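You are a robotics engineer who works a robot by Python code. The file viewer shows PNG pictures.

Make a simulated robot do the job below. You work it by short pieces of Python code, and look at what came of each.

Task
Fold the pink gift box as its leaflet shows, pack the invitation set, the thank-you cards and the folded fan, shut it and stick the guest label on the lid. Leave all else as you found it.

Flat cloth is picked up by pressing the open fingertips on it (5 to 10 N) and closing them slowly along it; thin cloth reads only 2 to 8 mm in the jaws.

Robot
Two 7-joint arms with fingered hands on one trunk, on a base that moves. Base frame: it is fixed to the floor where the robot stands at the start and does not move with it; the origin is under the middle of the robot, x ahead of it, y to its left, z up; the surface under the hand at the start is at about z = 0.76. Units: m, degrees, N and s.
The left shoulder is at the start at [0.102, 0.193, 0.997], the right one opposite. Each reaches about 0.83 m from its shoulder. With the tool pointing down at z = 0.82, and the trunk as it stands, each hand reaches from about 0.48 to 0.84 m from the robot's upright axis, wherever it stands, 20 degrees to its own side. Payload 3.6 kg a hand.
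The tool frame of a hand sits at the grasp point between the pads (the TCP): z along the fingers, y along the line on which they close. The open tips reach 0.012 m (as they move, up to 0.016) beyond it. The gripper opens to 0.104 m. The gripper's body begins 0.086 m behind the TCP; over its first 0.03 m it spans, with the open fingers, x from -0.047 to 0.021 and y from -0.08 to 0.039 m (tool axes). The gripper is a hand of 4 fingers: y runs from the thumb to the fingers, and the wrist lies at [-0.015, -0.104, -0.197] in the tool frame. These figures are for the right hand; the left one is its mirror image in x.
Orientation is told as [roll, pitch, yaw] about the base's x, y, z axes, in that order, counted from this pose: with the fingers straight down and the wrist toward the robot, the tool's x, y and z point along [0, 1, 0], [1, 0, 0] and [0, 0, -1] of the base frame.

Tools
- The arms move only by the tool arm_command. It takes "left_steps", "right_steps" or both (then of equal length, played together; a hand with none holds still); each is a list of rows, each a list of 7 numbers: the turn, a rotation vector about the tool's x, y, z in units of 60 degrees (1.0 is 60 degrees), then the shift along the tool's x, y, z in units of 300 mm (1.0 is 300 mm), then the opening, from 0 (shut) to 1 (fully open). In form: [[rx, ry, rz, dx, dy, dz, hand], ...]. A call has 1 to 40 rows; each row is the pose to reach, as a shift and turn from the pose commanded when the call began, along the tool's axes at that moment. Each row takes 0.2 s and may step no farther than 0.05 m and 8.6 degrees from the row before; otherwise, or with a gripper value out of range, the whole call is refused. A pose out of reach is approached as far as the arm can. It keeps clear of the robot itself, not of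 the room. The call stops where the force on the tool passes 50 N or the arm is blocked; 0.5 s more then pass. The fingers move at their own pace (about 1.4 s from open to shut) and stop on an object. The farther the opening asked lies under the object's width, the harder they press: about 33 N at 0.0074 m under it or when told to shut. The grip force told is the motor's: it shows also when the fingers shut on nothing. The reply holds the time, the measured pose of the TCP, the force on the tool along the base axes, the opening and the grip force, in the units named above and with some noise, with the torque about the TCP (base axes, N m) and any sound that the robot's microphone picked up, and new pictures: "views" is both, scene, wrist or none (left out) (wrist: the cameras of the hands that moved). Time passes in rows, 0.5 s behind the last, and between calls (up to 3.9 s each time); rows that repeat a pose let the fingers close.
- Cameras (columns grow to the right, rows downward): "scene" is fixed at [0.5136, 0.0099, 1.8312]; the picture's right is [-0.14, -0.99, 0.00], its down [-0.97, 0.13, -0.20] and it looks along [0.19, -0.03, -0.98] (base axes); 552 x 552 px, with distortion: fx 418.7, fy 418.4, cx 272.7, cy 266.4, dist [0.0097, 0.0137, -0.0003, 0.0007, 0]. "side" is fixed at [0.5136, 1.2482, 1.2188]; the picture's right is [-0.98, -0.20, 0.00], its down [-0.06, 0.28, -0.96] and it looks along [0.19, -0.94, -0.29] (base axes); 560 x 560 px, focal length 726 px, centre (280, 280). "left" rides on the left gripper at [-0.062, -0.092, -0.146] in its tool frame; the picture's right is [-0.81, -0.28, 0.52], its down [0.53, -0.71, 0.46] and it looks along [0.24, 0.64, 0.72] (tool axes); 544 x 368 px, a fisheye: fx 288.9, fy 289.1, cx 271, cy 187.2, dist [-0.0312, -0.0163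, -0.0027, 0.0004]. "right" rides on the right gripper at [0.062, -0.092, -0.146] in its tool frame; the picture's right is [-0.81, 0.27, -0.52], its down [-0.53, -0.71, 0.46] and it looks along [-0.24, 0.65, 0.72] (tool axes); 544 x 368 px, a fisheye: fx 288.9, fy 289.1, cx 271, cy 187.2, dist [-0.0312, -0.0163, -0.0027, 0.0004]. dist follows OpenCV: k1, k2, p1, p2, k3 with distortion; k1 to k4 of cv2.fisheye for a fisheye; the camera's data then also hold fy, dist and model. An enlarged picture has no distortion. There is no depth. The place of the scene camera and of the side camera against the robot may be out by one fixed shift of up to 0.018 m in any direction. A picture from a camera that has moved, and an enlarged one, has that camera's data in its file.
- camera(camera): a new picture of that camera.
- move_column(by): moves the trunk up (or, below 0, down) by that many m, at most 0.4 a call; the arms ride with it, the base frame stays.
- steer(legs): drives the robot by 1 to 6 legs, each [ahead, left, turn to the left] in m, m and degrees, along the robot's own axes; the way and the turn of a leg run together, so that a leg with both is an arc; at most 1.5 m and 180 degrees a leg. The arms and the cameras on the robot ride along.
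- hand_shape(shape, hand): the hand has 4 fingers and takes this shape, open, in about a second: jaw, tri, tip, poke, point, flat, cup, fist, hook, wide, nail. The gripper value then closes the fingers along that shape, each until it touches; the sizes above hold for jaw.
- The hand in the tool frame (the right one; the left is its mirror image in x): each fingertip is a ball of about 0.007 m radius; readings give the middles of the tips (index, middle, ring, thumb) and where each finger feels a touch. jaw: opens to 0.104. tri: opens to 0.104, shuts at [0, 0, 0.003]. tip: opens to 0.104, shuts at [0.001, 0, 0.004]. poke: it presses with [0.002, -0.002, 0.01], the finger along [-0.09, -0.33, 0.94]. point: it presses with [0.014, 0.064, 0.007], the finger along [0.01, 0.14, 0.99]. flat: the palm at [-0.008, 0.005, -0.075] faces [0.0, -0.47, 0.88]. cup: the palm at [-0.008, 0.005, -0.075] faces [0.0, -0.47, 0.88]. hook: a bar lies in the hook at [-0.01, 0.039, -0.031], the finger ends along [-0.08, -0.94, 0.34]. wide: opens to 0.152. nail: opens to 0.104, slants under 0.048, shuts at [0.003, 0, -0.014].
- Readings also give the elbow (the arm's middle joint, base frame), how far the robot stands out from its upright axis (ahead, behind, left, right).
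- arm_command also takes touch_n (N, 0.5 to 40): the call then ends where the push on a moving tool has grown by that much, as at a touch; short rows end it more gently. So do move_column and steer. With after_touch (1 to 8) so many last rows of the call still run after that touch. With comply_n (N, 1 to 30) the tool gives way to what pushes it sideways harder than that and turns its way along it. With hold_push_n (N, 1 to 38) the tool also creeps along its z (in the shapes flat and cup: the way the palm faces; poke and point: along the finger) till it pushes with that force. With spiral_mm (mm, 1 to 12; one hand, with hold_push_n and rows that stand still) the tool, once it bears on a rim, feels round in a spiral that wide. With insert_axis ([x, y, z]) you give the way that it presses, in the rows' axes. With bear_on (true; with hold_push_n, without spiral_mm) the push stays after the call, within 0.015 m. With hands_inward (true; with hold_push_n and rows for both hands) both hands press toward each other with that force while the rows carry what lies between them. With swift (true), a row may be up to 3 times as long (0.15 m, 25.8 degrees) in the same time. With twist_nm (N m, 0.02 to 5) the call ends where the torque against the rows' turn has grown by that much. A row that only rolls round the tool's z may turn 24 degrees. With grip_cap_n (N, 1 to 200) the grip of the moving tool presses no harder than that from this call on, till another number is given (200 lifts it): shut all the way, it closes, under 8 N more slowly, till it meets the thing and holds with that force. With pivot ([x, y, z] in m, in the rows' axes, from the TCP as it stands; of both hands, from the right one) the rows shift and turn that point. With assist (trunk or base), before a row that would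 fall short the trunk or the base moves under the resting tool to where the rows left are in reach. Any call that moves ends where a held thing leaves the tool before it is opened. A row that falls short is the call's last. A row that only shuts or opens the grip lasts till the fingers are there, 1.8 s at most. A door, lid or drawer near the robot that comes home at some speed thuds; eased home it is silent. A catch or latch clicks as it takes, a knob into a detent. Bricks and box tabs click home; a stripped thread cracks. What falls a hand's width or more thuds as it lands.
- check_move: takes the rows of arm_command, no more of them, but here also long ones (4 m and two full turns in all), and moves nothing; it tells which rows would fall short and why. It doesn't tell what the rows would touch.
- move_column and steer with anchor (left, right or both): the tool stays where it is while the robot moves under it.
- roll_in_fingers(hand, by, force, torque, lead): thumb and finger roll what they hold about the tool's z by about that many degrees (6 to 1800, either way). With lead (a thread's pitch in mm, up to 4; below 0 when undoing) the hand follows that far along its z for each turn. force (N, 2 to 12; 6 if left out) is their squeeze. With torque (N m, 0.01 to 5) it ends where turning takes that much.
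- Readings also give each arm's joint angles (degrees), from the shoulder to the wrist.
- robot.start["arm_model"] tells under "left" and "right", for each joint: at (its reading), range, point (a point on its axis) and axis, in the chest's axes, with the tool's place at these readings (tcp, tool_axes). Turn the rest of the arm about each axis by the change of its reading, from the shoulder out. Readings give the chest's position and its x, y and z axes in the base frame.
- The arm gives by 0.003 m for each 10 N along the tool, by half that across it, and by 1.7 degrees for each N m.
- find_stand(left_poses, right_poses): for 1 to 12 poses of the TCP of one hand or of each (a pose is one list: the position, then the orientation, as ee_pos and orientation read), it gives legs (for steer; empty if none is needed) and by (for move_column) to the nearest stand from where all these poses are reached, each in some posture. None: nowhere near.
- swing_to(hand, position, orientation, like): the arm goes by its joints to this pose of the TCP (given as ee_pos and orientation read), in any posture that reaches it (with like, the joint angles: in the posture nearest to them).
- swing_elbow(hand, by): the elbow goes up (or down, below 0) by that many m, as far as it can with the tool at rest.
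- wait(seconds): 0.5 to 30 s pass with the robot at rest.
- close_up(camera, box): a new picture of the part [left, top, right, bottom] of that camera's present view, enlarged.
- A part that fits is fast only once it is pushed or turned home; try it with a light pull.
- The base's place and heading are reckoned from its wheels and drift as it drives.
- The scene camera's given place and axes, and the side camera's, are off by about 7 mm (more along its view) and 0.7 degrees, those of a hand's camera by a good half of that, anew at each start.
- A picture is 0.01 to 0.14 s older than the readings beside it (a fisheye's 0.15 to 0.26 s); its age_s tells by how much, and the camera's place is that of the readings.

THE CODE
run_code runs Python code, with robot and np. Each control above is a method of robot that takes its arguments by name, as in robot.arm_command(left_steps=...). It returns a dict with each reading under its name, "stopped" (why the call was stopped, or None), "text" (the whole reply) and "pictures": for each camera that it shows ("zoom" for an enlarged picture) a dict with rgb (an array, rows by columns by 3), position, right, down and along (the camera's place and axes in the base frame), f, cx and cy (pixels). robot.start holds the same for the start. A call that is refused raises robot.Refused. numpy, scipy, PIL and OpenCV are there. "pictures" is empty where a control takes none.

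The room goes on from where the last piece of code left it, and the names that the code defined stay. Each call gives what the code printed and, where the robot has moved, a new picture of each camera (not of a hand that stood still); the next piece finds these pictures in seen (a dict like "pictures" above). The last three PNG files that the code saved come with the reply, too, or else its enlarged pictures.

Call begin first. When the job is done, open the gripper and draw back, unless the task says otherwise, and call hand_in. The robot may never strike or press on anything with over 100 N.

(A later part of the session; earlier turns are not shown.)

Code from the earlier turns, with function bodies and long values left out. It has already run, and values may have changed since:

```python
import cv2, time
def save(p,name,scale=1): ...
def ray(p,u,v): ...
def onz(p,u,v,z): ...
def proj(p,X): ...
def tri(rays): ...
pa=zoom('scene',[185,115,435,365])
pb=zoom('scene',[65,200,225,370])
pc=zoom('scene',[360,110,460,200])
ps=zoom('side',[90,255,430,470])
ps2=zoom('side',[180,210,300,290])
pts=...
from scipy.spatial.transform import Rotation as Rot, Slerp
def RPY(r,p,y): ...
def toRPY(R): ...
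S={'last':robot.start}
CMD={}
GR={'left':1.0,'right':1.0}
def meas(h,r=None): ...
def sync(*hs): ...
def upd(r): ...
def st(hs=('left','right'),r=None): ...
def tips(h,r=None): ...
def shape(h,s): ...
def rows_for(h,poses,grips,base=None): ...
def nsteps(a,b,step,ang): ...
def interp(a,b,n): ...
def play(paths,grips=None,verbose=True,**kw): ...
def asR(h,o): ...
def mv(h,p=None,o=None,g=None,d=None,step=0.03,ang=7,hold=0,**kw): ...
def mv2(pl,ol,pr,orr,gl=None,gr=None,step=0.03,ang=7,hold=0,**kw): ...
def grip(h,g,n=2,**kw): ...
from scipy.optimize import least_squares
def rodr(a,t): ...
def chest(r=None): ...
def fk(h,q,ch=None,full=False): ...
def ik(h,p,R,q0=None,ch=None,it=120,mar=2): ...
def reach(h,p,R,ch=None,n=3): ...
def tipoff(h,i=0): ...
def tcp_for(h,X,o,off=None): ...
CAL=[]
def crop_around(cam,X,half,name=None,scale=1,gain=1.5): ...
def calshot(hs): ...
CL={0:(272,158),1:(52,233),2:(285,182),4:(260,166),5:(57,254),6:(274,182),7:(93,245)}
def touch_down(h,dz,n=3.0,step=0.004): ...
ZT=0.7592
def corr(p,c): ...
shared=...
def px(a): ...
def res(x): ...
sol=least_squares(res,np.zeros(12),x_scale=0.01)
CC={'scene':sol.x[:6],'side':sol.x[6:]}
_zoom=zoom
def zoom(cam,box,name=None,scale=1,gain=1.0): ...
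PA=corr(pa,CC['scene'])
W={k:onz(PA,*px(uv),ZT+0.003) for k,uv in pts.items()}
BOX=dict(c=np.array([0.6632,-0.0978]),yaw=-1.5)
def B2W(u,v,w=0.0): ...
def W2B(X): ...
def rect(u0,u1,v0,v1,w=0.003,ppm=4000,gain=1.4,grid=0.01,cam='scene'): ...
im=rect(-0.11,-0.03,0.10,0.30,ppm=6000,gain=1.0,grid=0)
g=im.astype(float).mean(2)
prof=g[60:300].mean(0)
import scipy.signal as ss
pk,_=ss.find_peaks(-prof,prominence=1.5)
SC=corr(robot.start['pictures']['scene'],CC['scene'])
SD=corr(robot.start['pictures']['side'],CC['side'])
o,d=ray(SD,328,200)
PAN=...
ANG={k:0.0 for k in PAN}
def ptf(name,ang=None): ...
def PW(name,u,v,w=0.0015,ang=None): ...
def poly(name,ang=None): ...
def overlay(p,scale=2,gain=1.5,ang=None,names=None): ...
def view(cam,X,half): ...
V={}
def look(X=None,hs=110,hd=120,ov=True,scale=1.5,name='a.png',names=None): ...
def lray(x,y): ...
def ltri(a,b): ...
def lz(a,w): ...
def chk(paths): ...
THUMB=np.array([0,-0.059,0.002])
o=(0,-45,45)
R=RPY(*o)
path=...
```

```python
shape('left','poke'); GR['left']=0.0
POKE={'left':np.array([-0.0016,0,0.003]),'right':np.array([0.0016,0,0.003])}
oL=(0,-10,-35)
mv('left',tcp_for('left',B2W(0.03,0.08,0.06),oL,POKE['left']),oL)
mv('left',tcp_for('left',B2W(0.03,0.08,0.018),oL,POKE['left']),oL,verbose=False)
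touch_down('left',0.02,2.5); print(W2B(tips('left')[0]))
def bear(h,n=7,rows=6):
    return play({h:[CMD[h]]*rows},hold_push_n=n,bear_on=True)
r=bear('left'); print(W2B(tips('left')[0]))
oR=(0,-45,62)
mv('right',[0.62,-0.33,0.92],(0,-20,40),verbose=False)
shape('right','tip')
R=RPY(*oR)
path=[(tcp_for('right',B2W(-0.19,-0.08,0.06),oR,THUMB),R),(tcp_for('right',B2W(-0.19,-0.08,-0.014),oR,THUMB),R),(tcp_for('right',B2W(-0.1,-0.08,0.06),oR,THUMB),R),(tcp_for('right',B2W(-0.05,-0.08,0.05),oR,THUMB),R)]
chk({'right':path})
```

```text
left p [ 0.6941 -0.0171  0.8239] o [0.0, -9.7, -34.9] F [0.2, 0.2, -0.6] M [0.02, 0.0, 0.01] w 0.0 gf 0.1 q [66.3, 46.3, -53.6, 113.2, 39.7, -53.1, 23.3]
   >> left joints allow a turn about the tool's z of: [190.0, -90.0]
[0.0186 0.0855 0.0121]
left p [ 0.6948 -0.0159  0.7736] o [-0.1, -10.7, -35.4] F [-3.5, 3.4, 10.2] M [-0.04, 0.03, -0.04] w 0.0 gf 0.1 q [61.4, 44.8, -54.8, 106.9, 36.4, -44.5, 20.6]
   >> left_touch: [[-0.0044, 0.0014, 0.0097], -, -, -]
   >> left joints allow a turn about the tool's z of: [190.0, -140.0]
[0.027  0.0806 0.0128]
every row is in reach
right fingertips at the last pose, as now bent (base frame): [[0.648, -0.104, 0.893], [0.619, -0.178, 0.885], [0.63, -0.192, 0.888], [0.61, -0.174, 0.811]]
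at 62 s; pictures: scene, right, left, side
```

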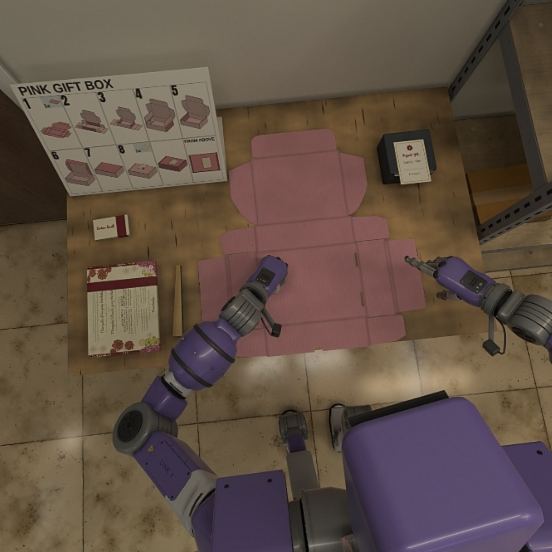

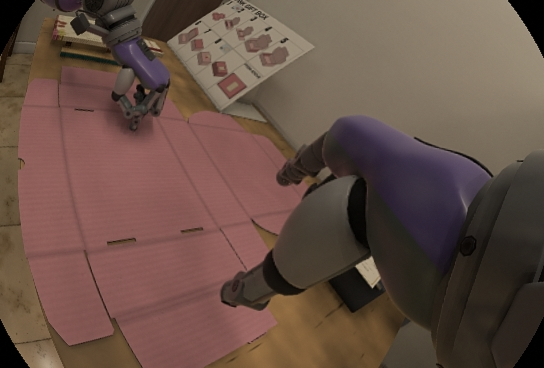

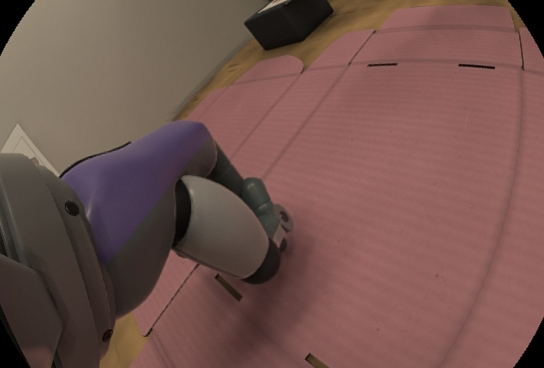

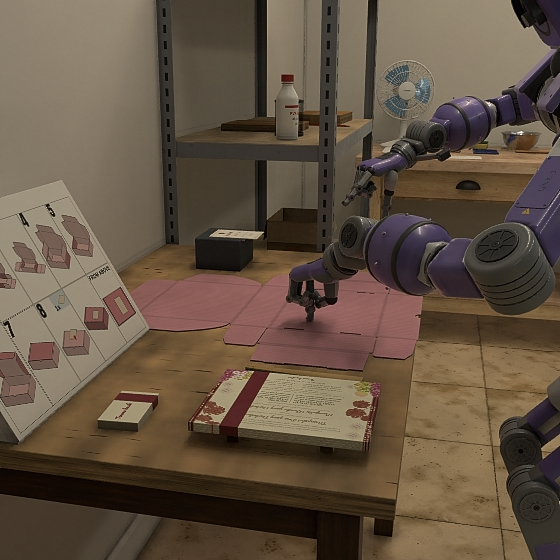

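```python
def tipto(h,uvw,o=None,off=None,**kw):
    return mv(h,tcp_for(h,B2W(*uvw),o,off),o,**kw)
def tb(h): return np.array([W2B(t) for t in tips(h)])
tipto('right',(-0.19,-0.08,0.06),oR,THUMB)
tipto('right',(-0.19,-0.08,-0.012),oR,THUMB,step=0.015)
print(S['last']['right_fingertips'],tb('right'))
tipto('right',(-0.165,-0.08,-0.012),oR,THUMB,step=0.003,touch_n=1.5)
print(tb('right'))
look(B2W(-0.1,0,0.02),80,90)
```

```text
right p [ 0.487  -0.1374  0.8654] o [-0.1, -44.9, 61.8] F [-0.7, 0.0, 0.0] M [-0.01, 0.01, 0.04] w 0.0986 gf 0.0 q [26.0, 63.2, -46.6, 136.8, -1.9, -0.1, 37.2]
   >> left_touch: [[-0.0049, 0.0034, 0.0098], -, -, -]
   >> right joints allow a turn about the tool's z of: [30.0, -180.0]
right p [ 0.4916 -0.138   0.789 ] o [-0.2, -45.1, 62.4] F [0.7, -0.7, 0.3] M [0.0, 0.02, 0.01] w 0.0986 gf 0.1 q [24.5, 55.8, -50.0, 121.8, -5.2, 10.3, 33.2]
   >> left_touch: [[-0.003, 0.0149, 0.0134], -, -, -]
   >> right joints allow a turn about the tool's z of: [70.0, -240.0]
[[0.0004, 0.0582, 0.0024], [-0.0092, -0.0031, -0.047], [-0.0251, -0.007, -0.0544], [0.0003, -0.0612, 0.0017]] [[-0.152  -0.0061  0.0693]
 [-0.178  -0.0805  0.0608]
 [-0.1673 -0.0947  0.0633]
 [-0.1892 -0.0823 -0.0148]]
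  [right off by 0.0068 m 0.3 deg]
right p [ 0.5087 -0.1355  0.7899] o [0.2, -45.0, 61.6] F [-1.0, 0.5, 0.6] M [0.02, 0.04, -0.05] w 0.0981 gf 0.0 q [28.5, 55.0, -51.7, 120.0, -4.7, 9.8, 34.9]
   >> left_touch: [[-0.005, 0.0026, 0.0109], -, -, -]
   >> right_touch: [-, -, -, [-0.0049, -0.0551, -0.0037]]
   >> right joints allow a turn about the tool's z of: [70.0, -240.0]
   >> stopped in row 8 (right hand): the force on the tool changed by as much as was asked; the commanded pose now lies on the row's line, as far along as the tool got
STOPPED stopped in row 8 (right hand): the force on the tool changed by as much as was asked; the commanded pose now lies on the row's line, as far along as the tool got
[[-0.1344 -0.0033  0.0702]
 [-0.1611 -0.0775  0.0617]
 [-0.1505 -0.0918  0.0642]
 [-0.1737 -0.079  -0.0121]]
at 68 s; pictures: scene, right, side, a.png
```

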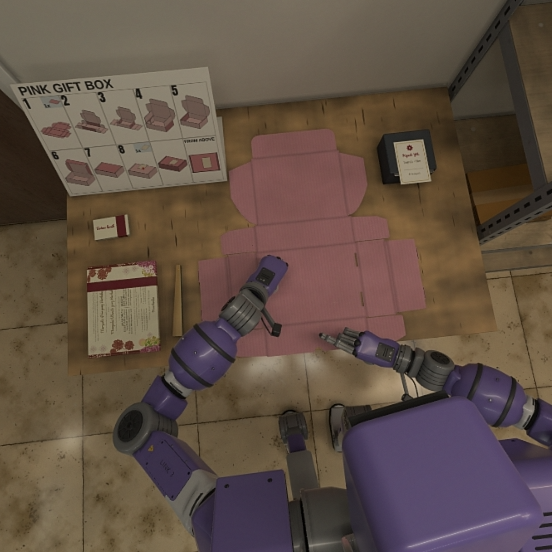

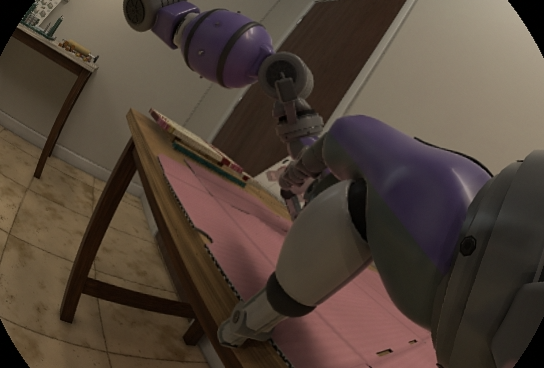

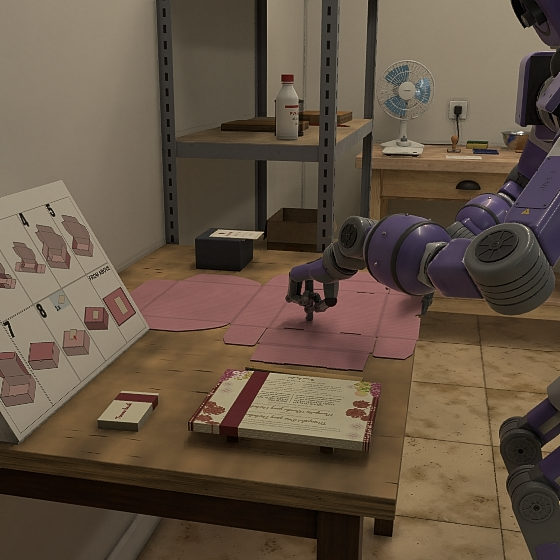

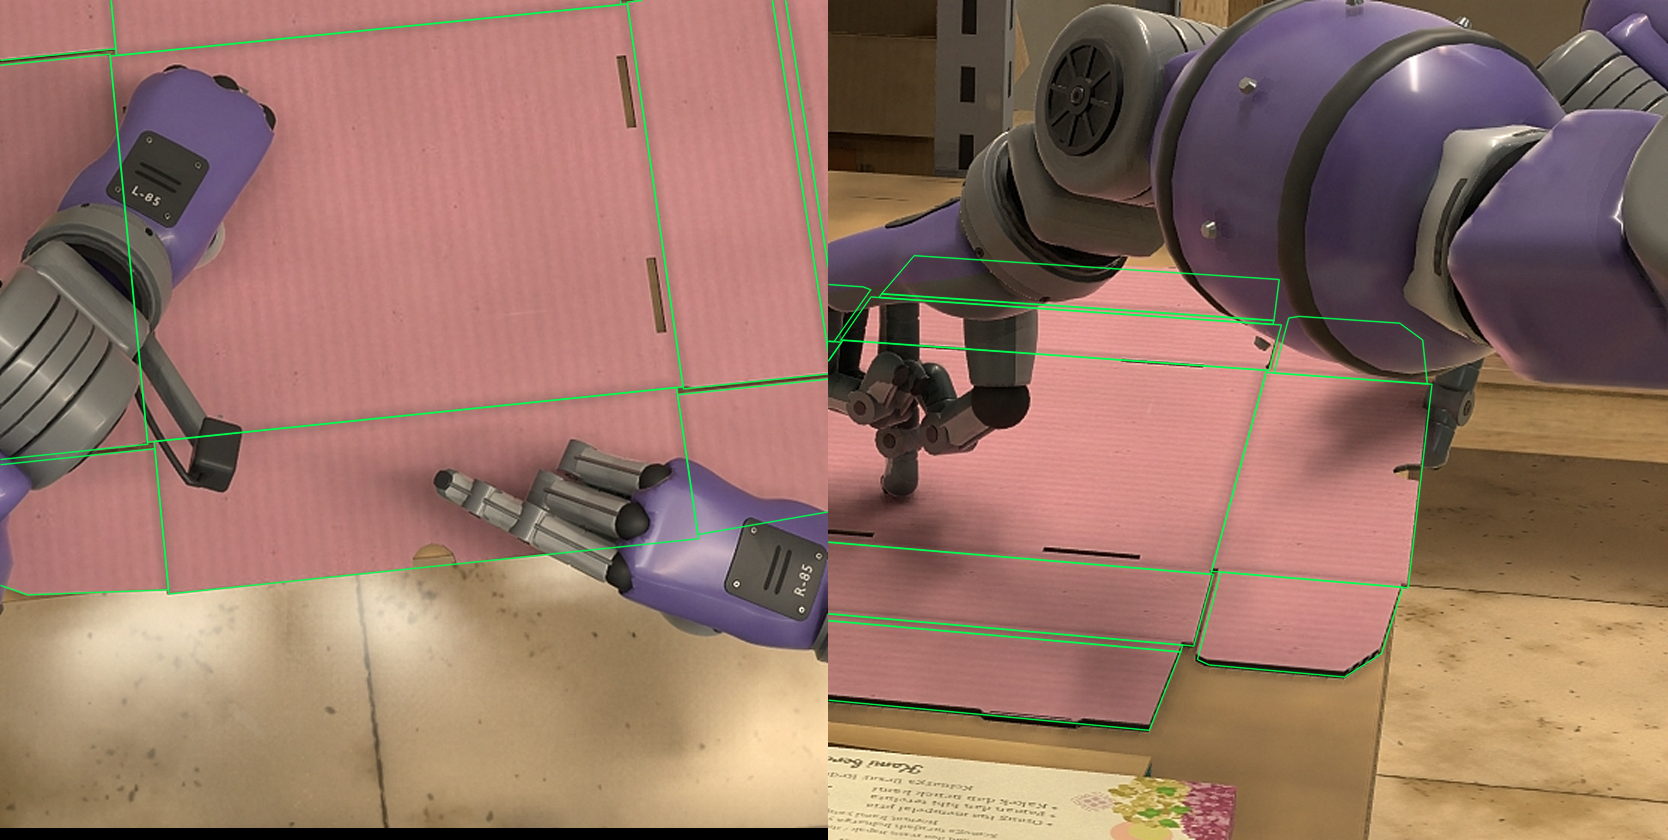

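```python
def arcpt(th,r,off=0.0085):
    t=np.radians(th); return -r*np.cos(t)-off*np.sin(t), 0.0015+r*np.sin(t)-off*np.cos(t)   # (inward, up) from the hinge
def pathto(h,pts,o,off,step=0.008,hold=0,ang=5,**kw):
    cur=CMD[h]; P=[]
    for i,q in enumerate(pts):
        oo=o[i] if isinstance(o,list) else o
        b=(tcp_for(h,B2W(*q),oo,off),asR(h,oo)); P+=interp(cur,b,nsteps(cur,b,step,ang)); cur=b
    return play({h:P+[cur]*hold},**kw)
def fm(h):
    r=S['last']; return np.array(r.get(h+'_mean force',r[h+'_force']))
def tch(h):
    return S['last'].get(h+'_touch')
pathto('right',[(-0.174,-0.08,-0.012),(-0.174,-0.08,0.006)],oR,THUMB,step=0.004,hold=3,verbose=False); print(tb('right')[3],fm('right'),tch('right'))
for th,r_ in [(18,0.071),(32,0.070)]:
    a,w=arcpt(th,r_); pathto('right',[(-0.097+a,-0.08,w)],oR,THUMB,step=0.005,hold=3,verbose=False); print(th,tb('right')[3],fm('right'),tch('right'))
ANG['F']=35
look(B2W(-0.1,0,0.02),100,90)
```

```text
[-0.172  -0.0812  0.0042] [-1.93 -0.29 -1.93] [None, None, None, [-0.0049, -0.0542, -0.0006]]
18 [-0.1684 -0.0837  0.0127] [-2.52 -1.25 -1.98] [None, None, None, [-0.0055, -0.056, 0.0003]]
32 [-0.161  -0.0818  0.0319] [-5.25 -2.38 -2.26] [None, None, None, [-0.0043, -0.0544, -0.001]]
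at 75 s; pictures: scene, right, left, side, a.png
```

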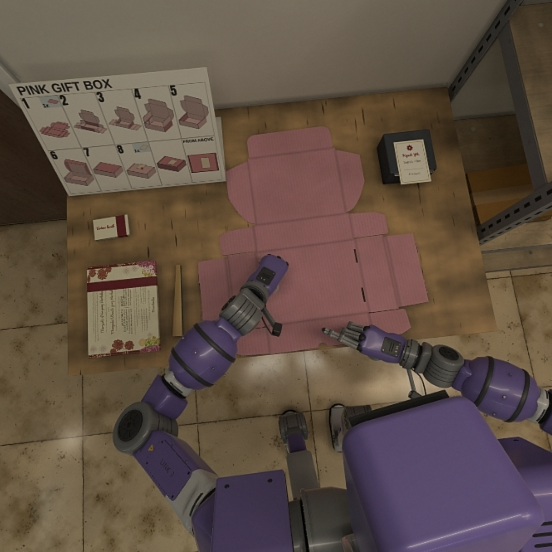

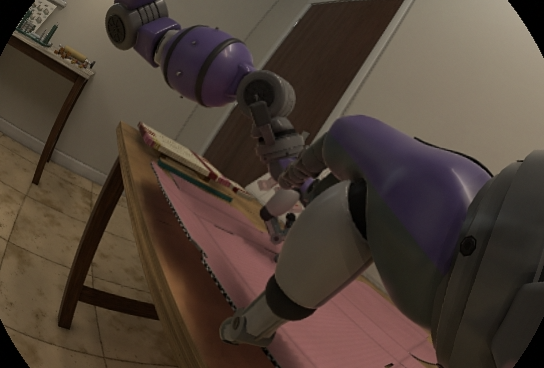

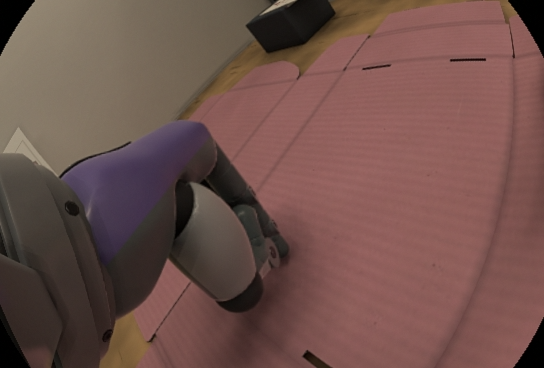

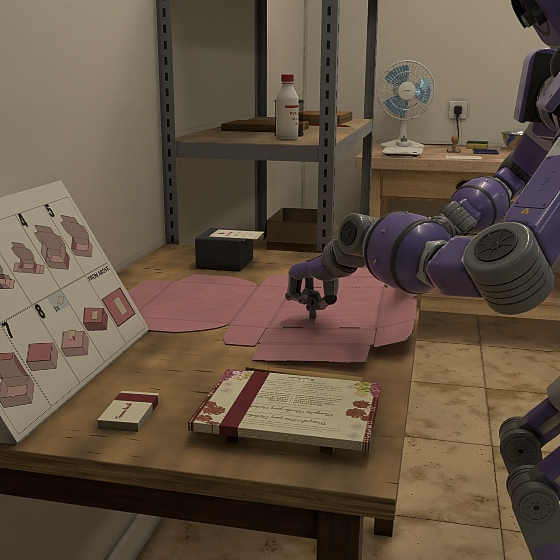

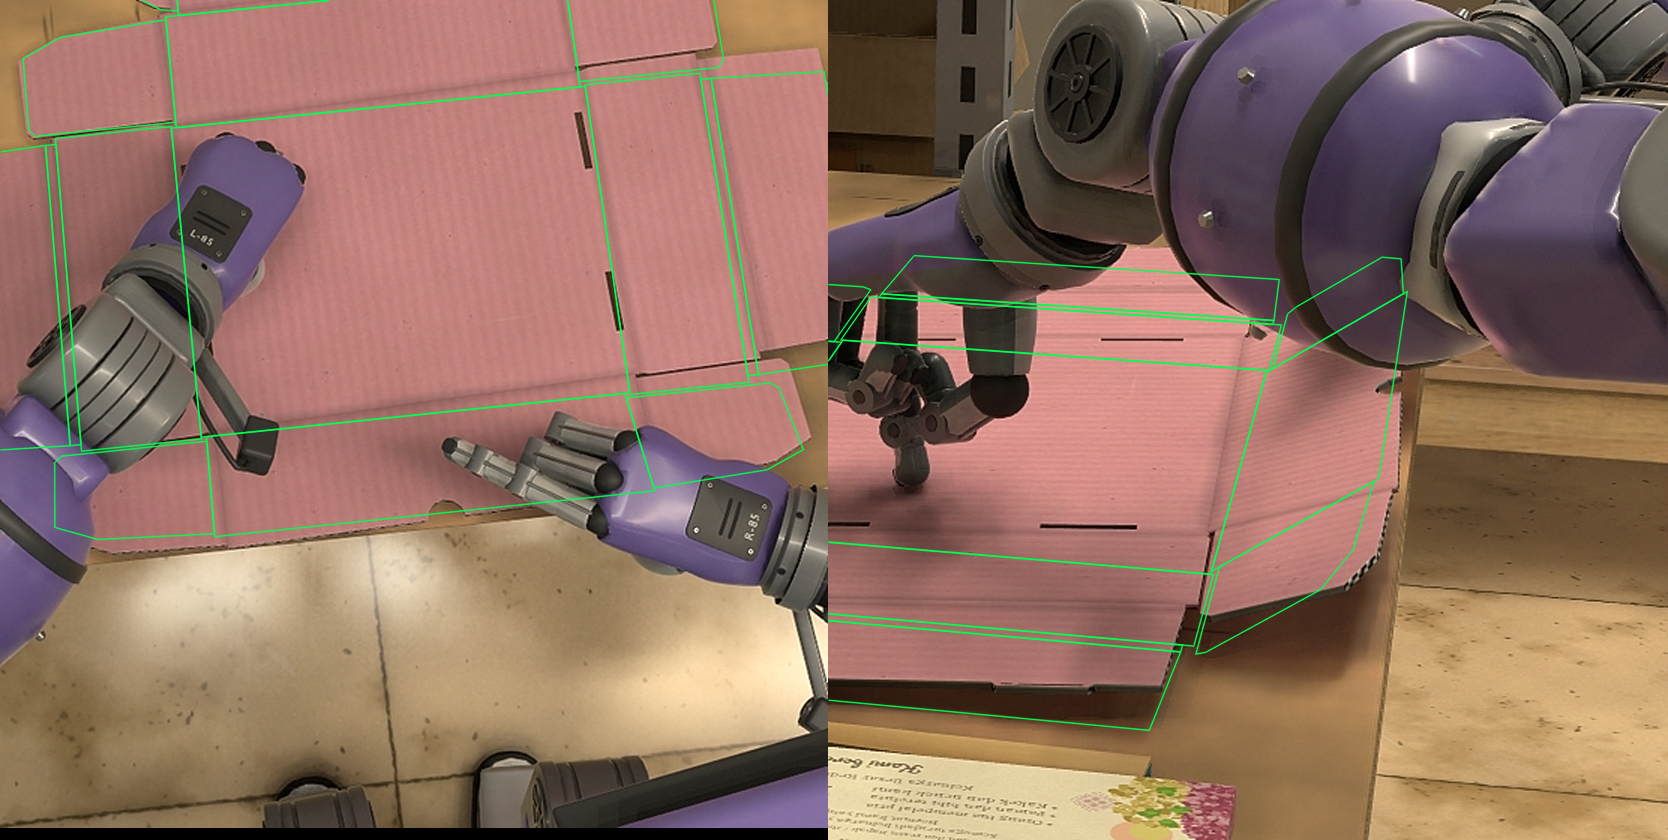

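```python
st('left'); print(tb('left')[0])
pathto('right',[(-0.170,-0.08,0.016),(-0.178,-0.08,0.002),(-0.19,-0.08,-0.012)],oR,THUMB,step=0.005,hold=2,verbose=False)
st()
ANG['F']=0
look(B2W(0.1,0,0.0),150,150)
```

```text
left p [ 0.6969 -0.0183  0.7774] o [0.0, -11.0, -35.3] F [2.5, 0.0, 6.7] M [-0.03, 0.0, 0.01] w 0.0 gf 0.1 q [61.6, 44.5, -54.4, 107.2, 36.2, -45.0, 20.8]
   >> left_touch: [[-0.0058, -0.0024, 0.0092], -, -, -]
   >> right_touch: [-, -, -, [-0.0043, -0.0544, -0.001]]
   >> right joints allow a turn about the tool's z of: [80.0, -220.0]
[0.0266 0.0795 0.0158]
left p [ 0.6946 -0.0165  0.7721] o [0.0, -10.7, -35.4] F [-1.9, 1.6, 7.6] M [-0.04, 0.04, 0.0] w 0.0 gf 0.1 q [61.3, 44.7, -54.6, 107.1, 36.2, -44.7, 20.6]
right p [ 0.4902 -0.1396  0.7896] o [0.2, -45.2, 62.1] F [0.3, -0.7, 0.5] M [-0.01, 0.03, 0.0] w 0.0991 gf 0.1 q [24.2, 56.0, -49.7, 122.0, -4.7, 10.4, 32.9]
   >> left_touch: [[-0.0047, 0.0041, 0.0111], -, -, -]
   >> right joints allow a turn about the tool's z of: [70.0, -240.0]
at 80 s; pictures: scene, right, left, side, a.png
```

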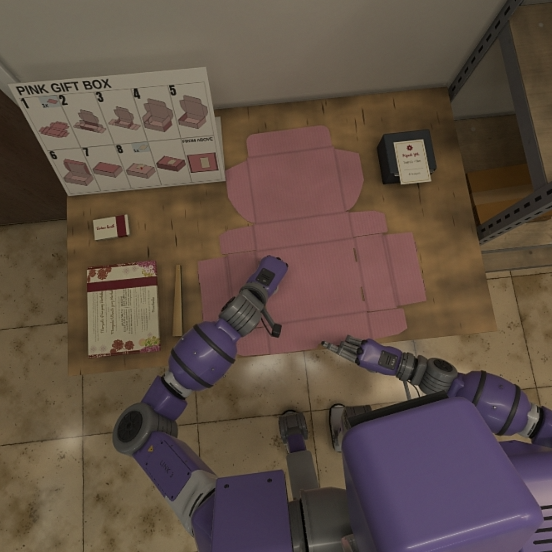

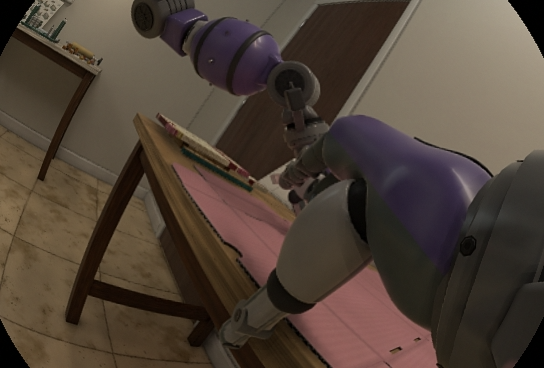

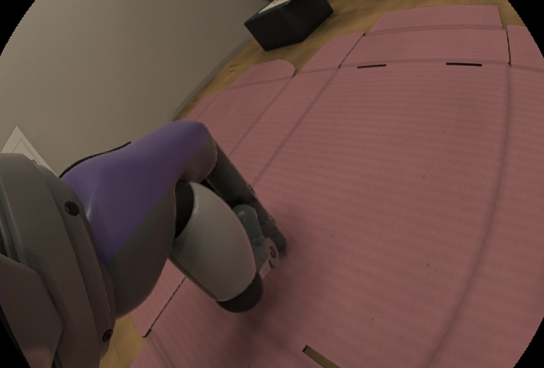

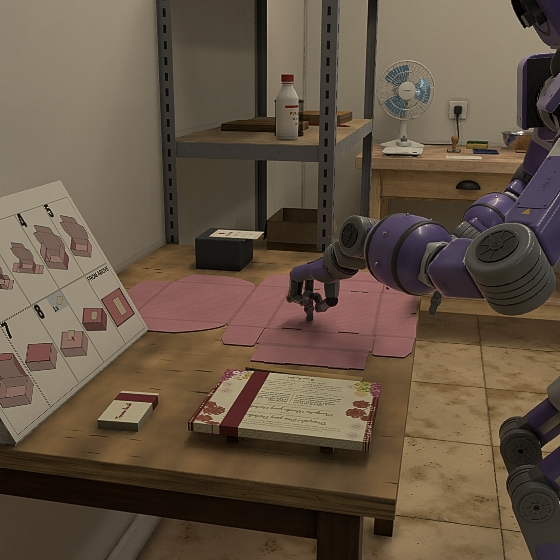

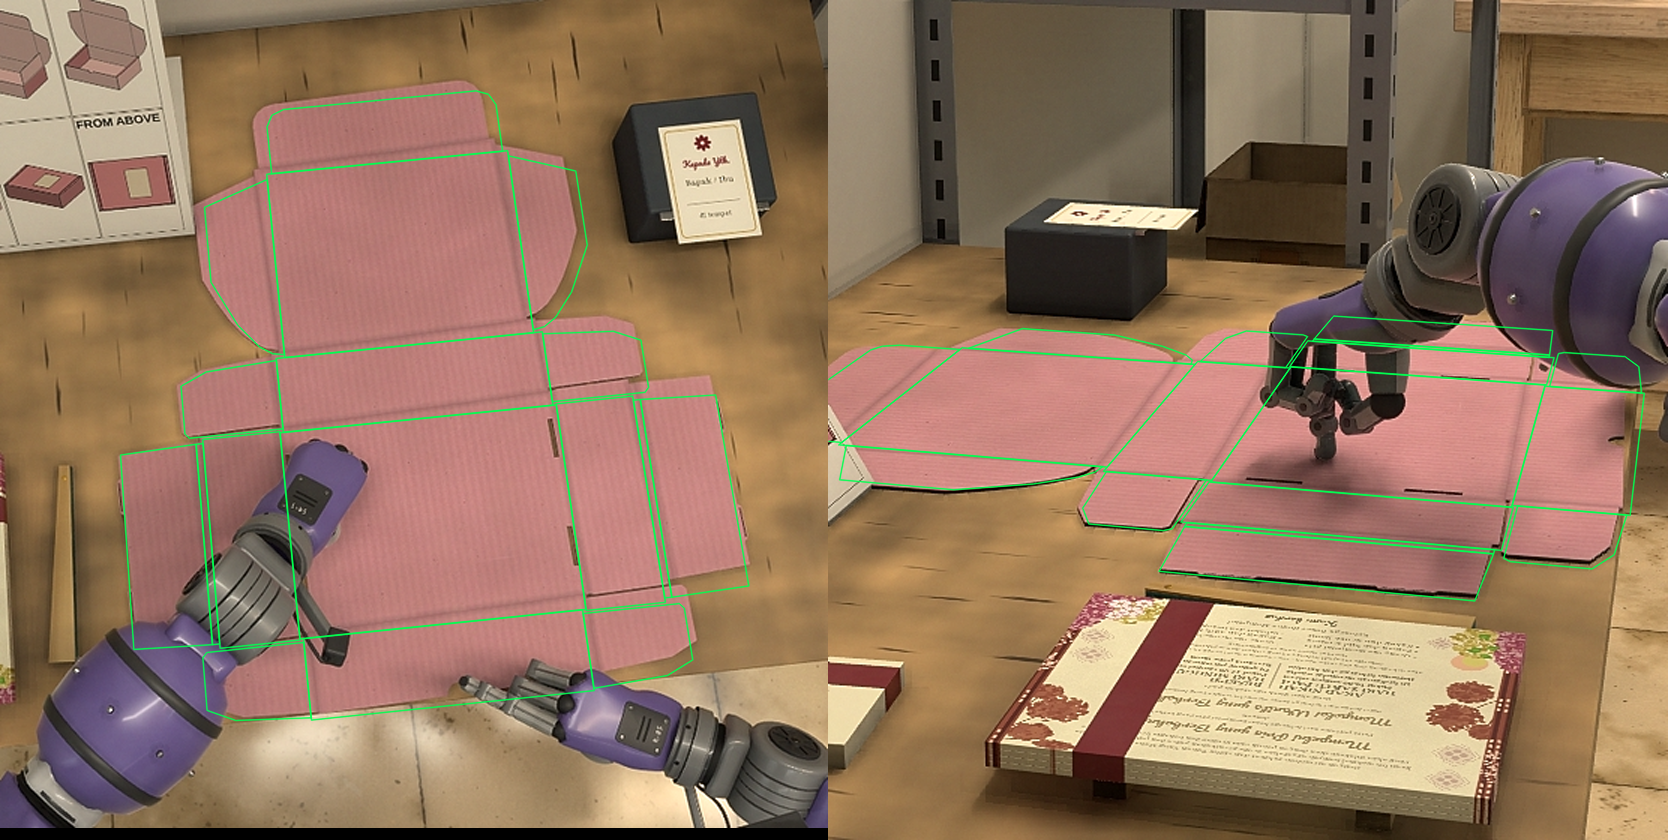

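```python
def fit(obs,free=(),pose=True,w=0.003):
    x0=np.r_[BOX['c'],BOX['yaw'],[ANG[k] for k in free]]
    rays=[lray(*o[3]) for o in obs]
    def setx(x):
        if pose: BOX['c']=x[:2].copy(); BOX['yaw']=float(x[2])
        for k,a in zip(free,x[3:]): ANG[k]=float(a)
    def f(x):
        setx(x); out=[]
        for o,(O,d) in zip(obs,rays):
            X=PW(o[0],o[1],o[2],w)-O; out+=list((X-d*(X@d))*1000)
        return np.r_[out,(x-x0)*np.r_[5,5,0.02,[0.005]*len(free)]]
    s=least_squares(f,x0,x_scale=np.r_[0.001,0.001,0.3,[1]*len(free)]); e=f(s.x)[:3*len(obs)].reshape(-1,3)
    print('BOX',BOX,{k:round(ANG[k],1) for k in free},'res mm',np.linalg.norm(e,axis=1).round(1))
fit([('iR',.091,-.283,(711,376)),('iR',-.091,-.283,(748,566)),('iL',.091,.283,(120,457)),('wR',.331,-.184,(563,157)),('eBL',.152,.221,(177,384))])
mv('right',d=[-0.0,0,0.09],verbose=False)
oR2=(0,-10,35)
mv('right',tcp_for('right',B2W(0.0,-0.11,0.08),oR2,POKE['right']),oR2,verbose=False)
shape('right','poke'); GR['right']=0.0; upd(robot.wait(seconds=1))
tipto('right',(0.02,-0.11,0.018),oR2,POKE['right'],verbose=False)
touch_down('right',0.02,2.5); st(); print(tb('right')[0],tb('left')[0])
```

```text
BOX {'c': array([ 0.6714, -0.0995]), 'yaw': 0.4389276822792339} {} res mm [0.4 2.  2.  0.7 1. ]
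left p [ 0.697  -0.0172  0.771 ] o [-0.1, -10.9, -35.4] F [2.1, 0.3, 7.2] M [-0.02, 0.03, 0.03] w 0.0 gf 0.1 q [61.2, 44.5, -54.5, 106.8, 36.1, -44.5, 20.5]
right p [ 0.6946 -0.2106  0.7715] o [0.2, -10.1, 34.7] F [0.2, -0.5, 0.4] M [0.04, 0.0, 0.04] w 0.0002 gf 0.1 q [71.0, 47.9, -67.4, 107.2, 34.7, -41.3, 30.4]
   >> left_touch: [[-0.0076, -0.0058, 0.0075], -, -, -]
   >> right_touch: [[0.0052, 0.003, 0.011], -, -, -]
   >> right joints allow a turn about the tool's z of: [140.0, -190.0]
   >> stopped in row 4 (right hand): the force on the tool changed by as much as was asked; the commanded pose now lies on the row's line, as far along as the tool got
STOPPED stopped in row 4 (right hand): the force on the tool changed by as much as was asked; the commanded pose now lies on the row's line, as far along as the tool got
[ 0.0223 -0.1095  0.0092] [0.0181 0.0829 0.0114]
at 89 s; pictures: scene, right, side
```

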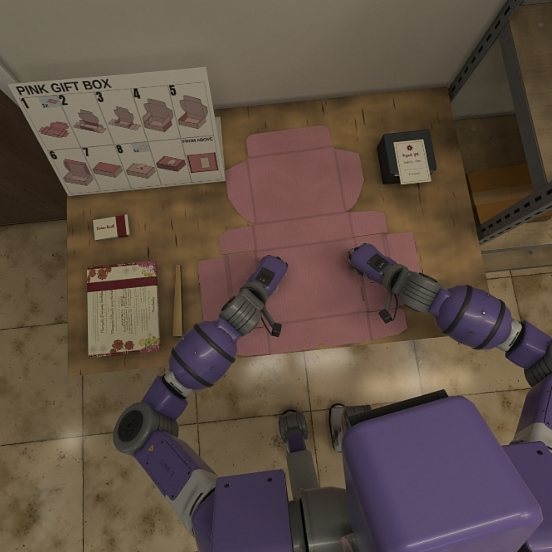

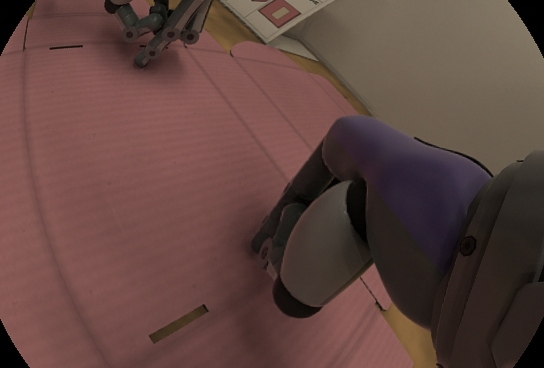

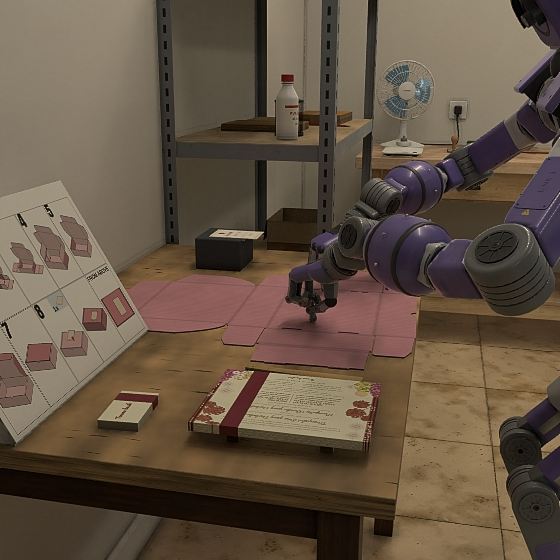

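```python
def slide(c,yaw,n=4,step=0.004):
    cur={h:W2B(CMD[h][0]) for h in CMD}
    BOX['c']=np.array(c,float); BOX['yaw']=yaw
    tg={h:(B2W(*cur[h]),CMD[h][1]) for h in CMD}
    k=max(nsteps(CMD[h],tg[h],step,5) for h in CMD)
    return play({h:[CMD[h]]*3+interp(CMD[h],tg[h],k) for h in CMD},hold_push_n=n)
sync()
slide((0.643,-0.114),-1.5)
sync()
mv2(CMD['left'][0]+[0,0,0.03],None,CMD['right'][0]+[0,0,0.03],None,verbose=False)
look(B2W(0.1,0,0.0),150,150)
```

```text
left p [ 0.6708 -0.0319  0.7712] o [0.0, -10.6, -35.5] F [1.0, -1.1, 2.6] M [-0.01, -0.01, 0.02] w 0.0 gf 0.1 q [57.9, 44.1, -53.9, 112.1, 30.6, -47.8, 24.7]
right p [ 0.6619 -0.2257  0.7728] o [0.1, -10.1, 34.6] F [1.5, 0.4, 1.9] M [-0.01, 0.03, 0.04] w 0.0002 gf 0.0 q [66.4, 53.1, -66.0, 113.8, 31.2, -40.8, 33.2]
   >> left_touch: [[-0.0071, -0.0064, 0.0083], -, -, -]
   >> right_touch: [[0.0067, -0.0067, 0.0082], -, -, -]
   >> left joints allow a turn about the tool's z of: [200.0, -130.0]
   >> right joints allow a turn about the tool's z of: [130.0, -200.0]
at 92 s; pictures: scene, right, left, side, a.png
```

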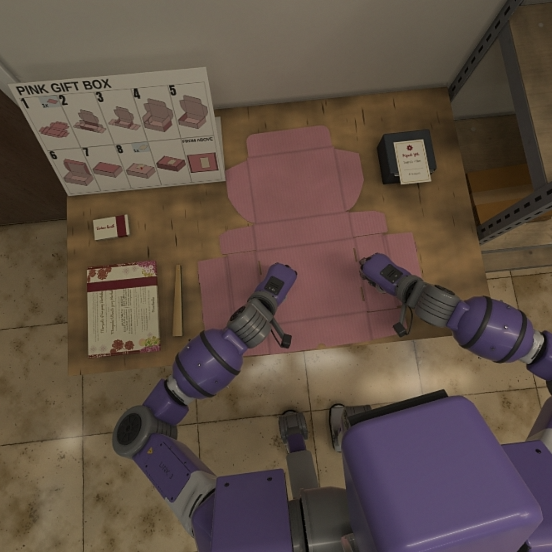

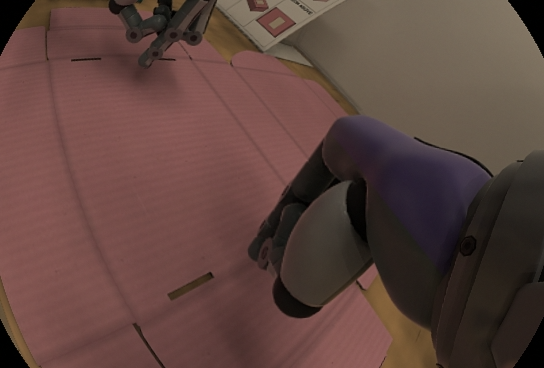

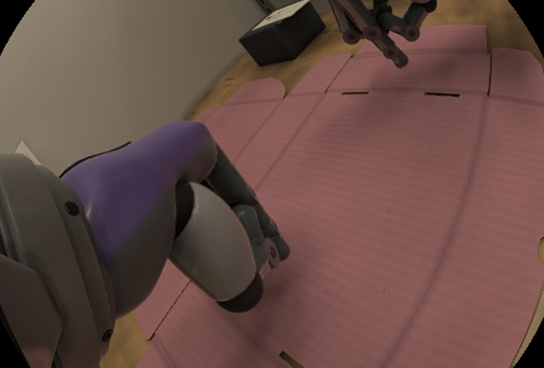

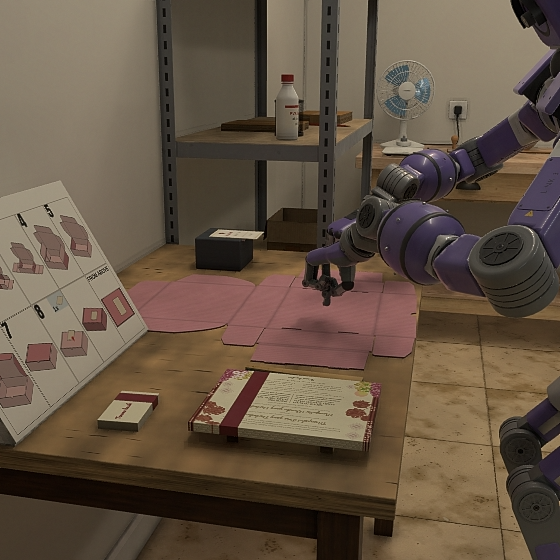

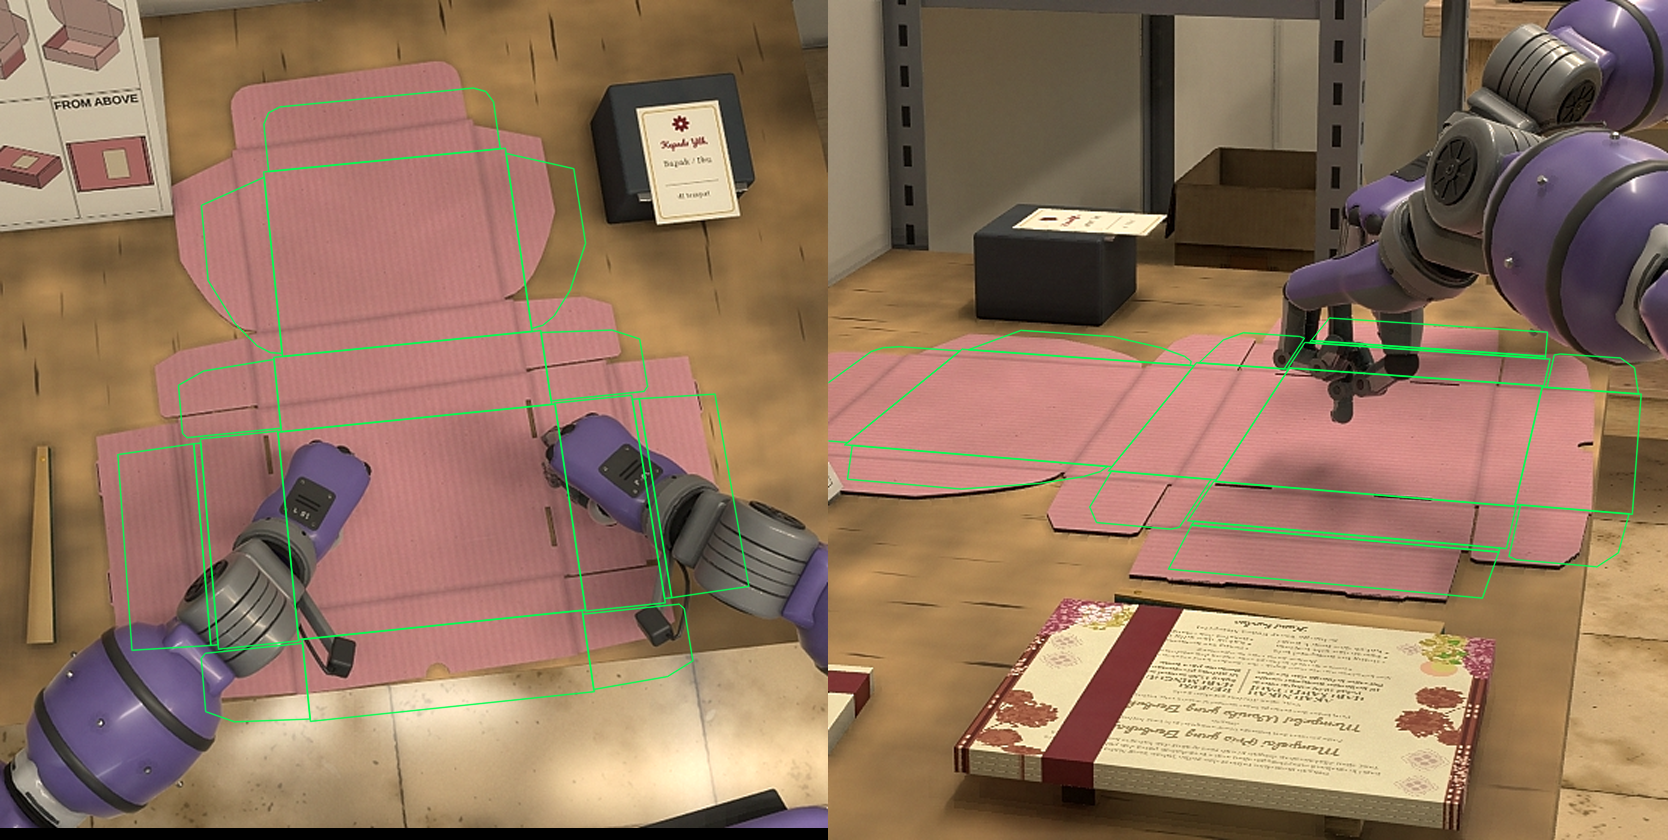

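```python
BOX['c']=np.array([0.6714,-0.0995]); BOX['yaw']=0.44
oL=(0,-15,-10); oR=(0,-15,10)
mv2(tcp_for('left',B2W(0.19,0.19,0.045),oL,POKE['left']),oL,tcp_for('right',B2W(0.19,-0.19,0.045),oR,POKE['right']),oR,verbose=False)
mv2(tcp_for('left',B2W(0.19,0.19,0.016),oL,POKE['left']),oL,tcp_for('right',B2W(0.19,-0.19,0.016),oR,POKE['right']),oR,verbose=False)
for h in ('left','right'):
    touch_down(h,0.02,1.5,step=0.002); print(h,tb(h)[0],S['last'][h+'_ee_pos'],tch(h))
st()
look(B2W(0.1,0,0.0),150,150)
```

```text
left [0.1883 0.1892 0.0087] [0.8605, 0.0939, 0.7703] [[-0.0053, 0.0014, 0.01], None, None, None]
right [ 0.1875 -0.19    0.0078] [0.8592, -0.2904, 0.7691] [[0.0035, 0.0026, 0.0102], None, None, None]
left p [0.8615 0.0922 0.771 ] o [-0.1, -15.1, -10.0] F [-0.4, 0.3, -0.2] M [0.0, -0.02, 0.04] w 0.0 gf 0.1 q [71.1, 32.9, -47.0, 71.2, 31.4, -37.5, 23.9]
right p [ 0.8592 -0.2904  0.7691] o [-0.2, -14.9, 9.9] F [-0.3, 0.4, 1.1] M [0.01, 0.01, 0.01] w 0.0002 gf 0.1 q [77.2, 33.3, -59.6, 71.9, 27.9, -36.8, 36.7]
   >> right_touch: [[0.0035, 0.0026, 0.0102], -, -, -]
   >> right joints allow a turn about the tool's z of: [100.0, -20.0]
   >> stopped in row 7 (right hand): the force on the tool changed by as much as was asked; the commanded pose now lies on the row's line, as far along as the tool got
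STOPPED stopped in row 7 (right hand): the force on the tool changed by as much as was asked; the commanded pose now lies on the row's line, as far along as the tool got
at 99 s; pictures: scene, right, left, side, a.png
```

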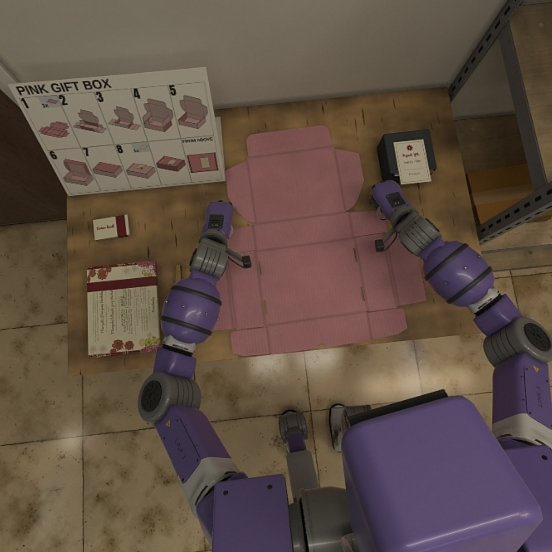

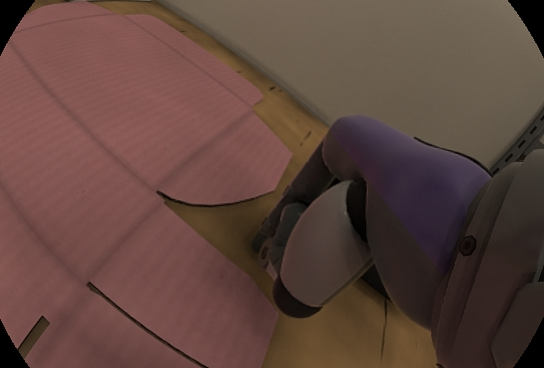

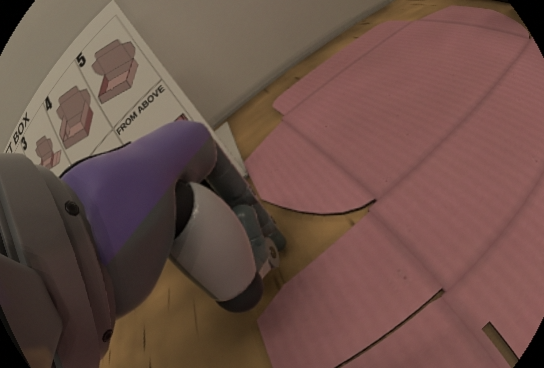

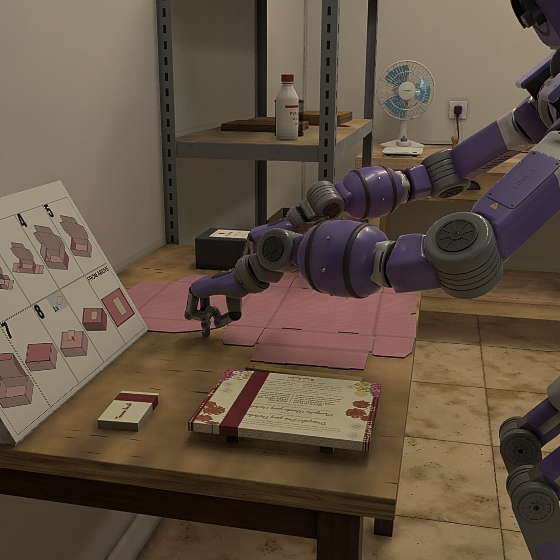

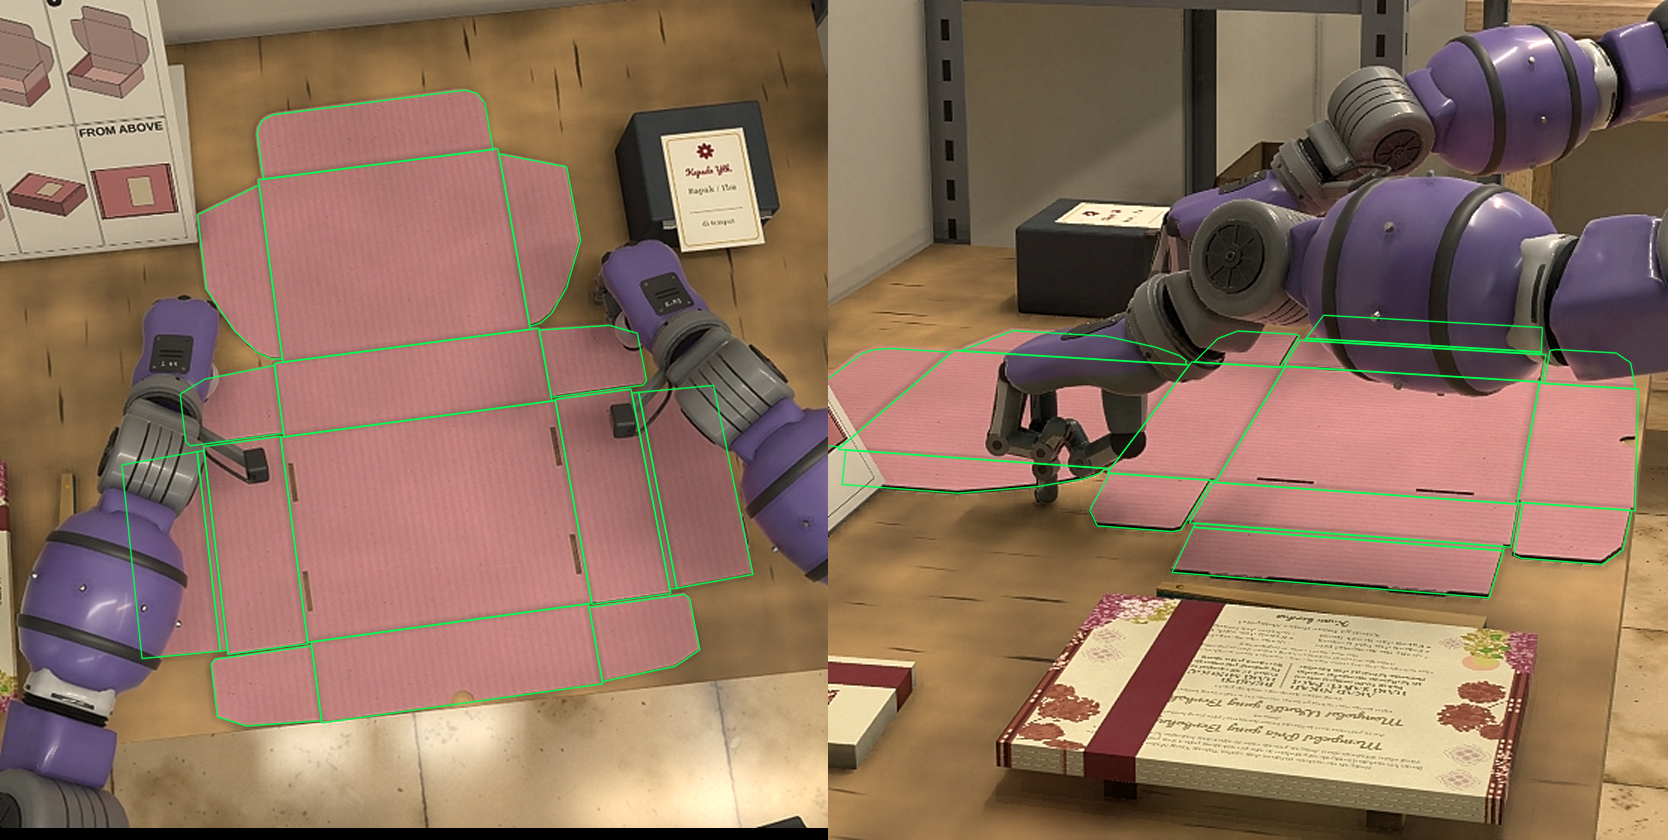

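```python
sync()
pl=CMD['left'][0].copy(); pr=CMD['right'][0].copy()
mv2(pl+[-0.016,0,0],None,pr+[-0.023,0,0.0003],None,step=0.004,verbose=False)
mv2(pl+[-0.039,-0.010,0],None,pr+[-0.052,-0.010,0.0003],None,step=0.003,hold=2)
print(tb('left')[0],tb('right')[0])
BOX['c']=np.array([0.643,-0.105]); BOX['yaw']=-1.5
look(B2W(0.1,0,0.0),150,150)
```

```text
left p [0.8236 0.0812 0.7706] o [-0.1, -15.1, -10.0] F [-0.2, 0.0, 0.3] M [0.01, 0.0, -0.02] w 0.0 gf 0.0 q [64.4, 36.2, -44.4, 83.5, 24.9, -42.1, 30.5]
right p [ 0.8099 -0.3     0.7697] o [-0.2, -14.9, 9.9] F [0.9, 0.9, 3.8] M [0.05, -0.02, -0.01] w 0.0002 gf 0.0 q [69.6, 40.9, -56.4, 87.1, 22.4, -41.1, 42.8]
   >> left_touch: [[-0.0029, -0.0008, 0.0087], -, -, -]
   >> right_touch: [[0.0063, -0.0022, 0.0089], -, -, -]
   >> left joints allow a turn about the tool's z of: [30.0, -130.0]
   >> right joints allow a turn about the tool's z of: [140.0, -20.0]
[0.1541 0.1775 0.0089] [ 0.133  -0.1994  0.0084]
at 104 s; pictures: scene, right, left, side, a.png
```

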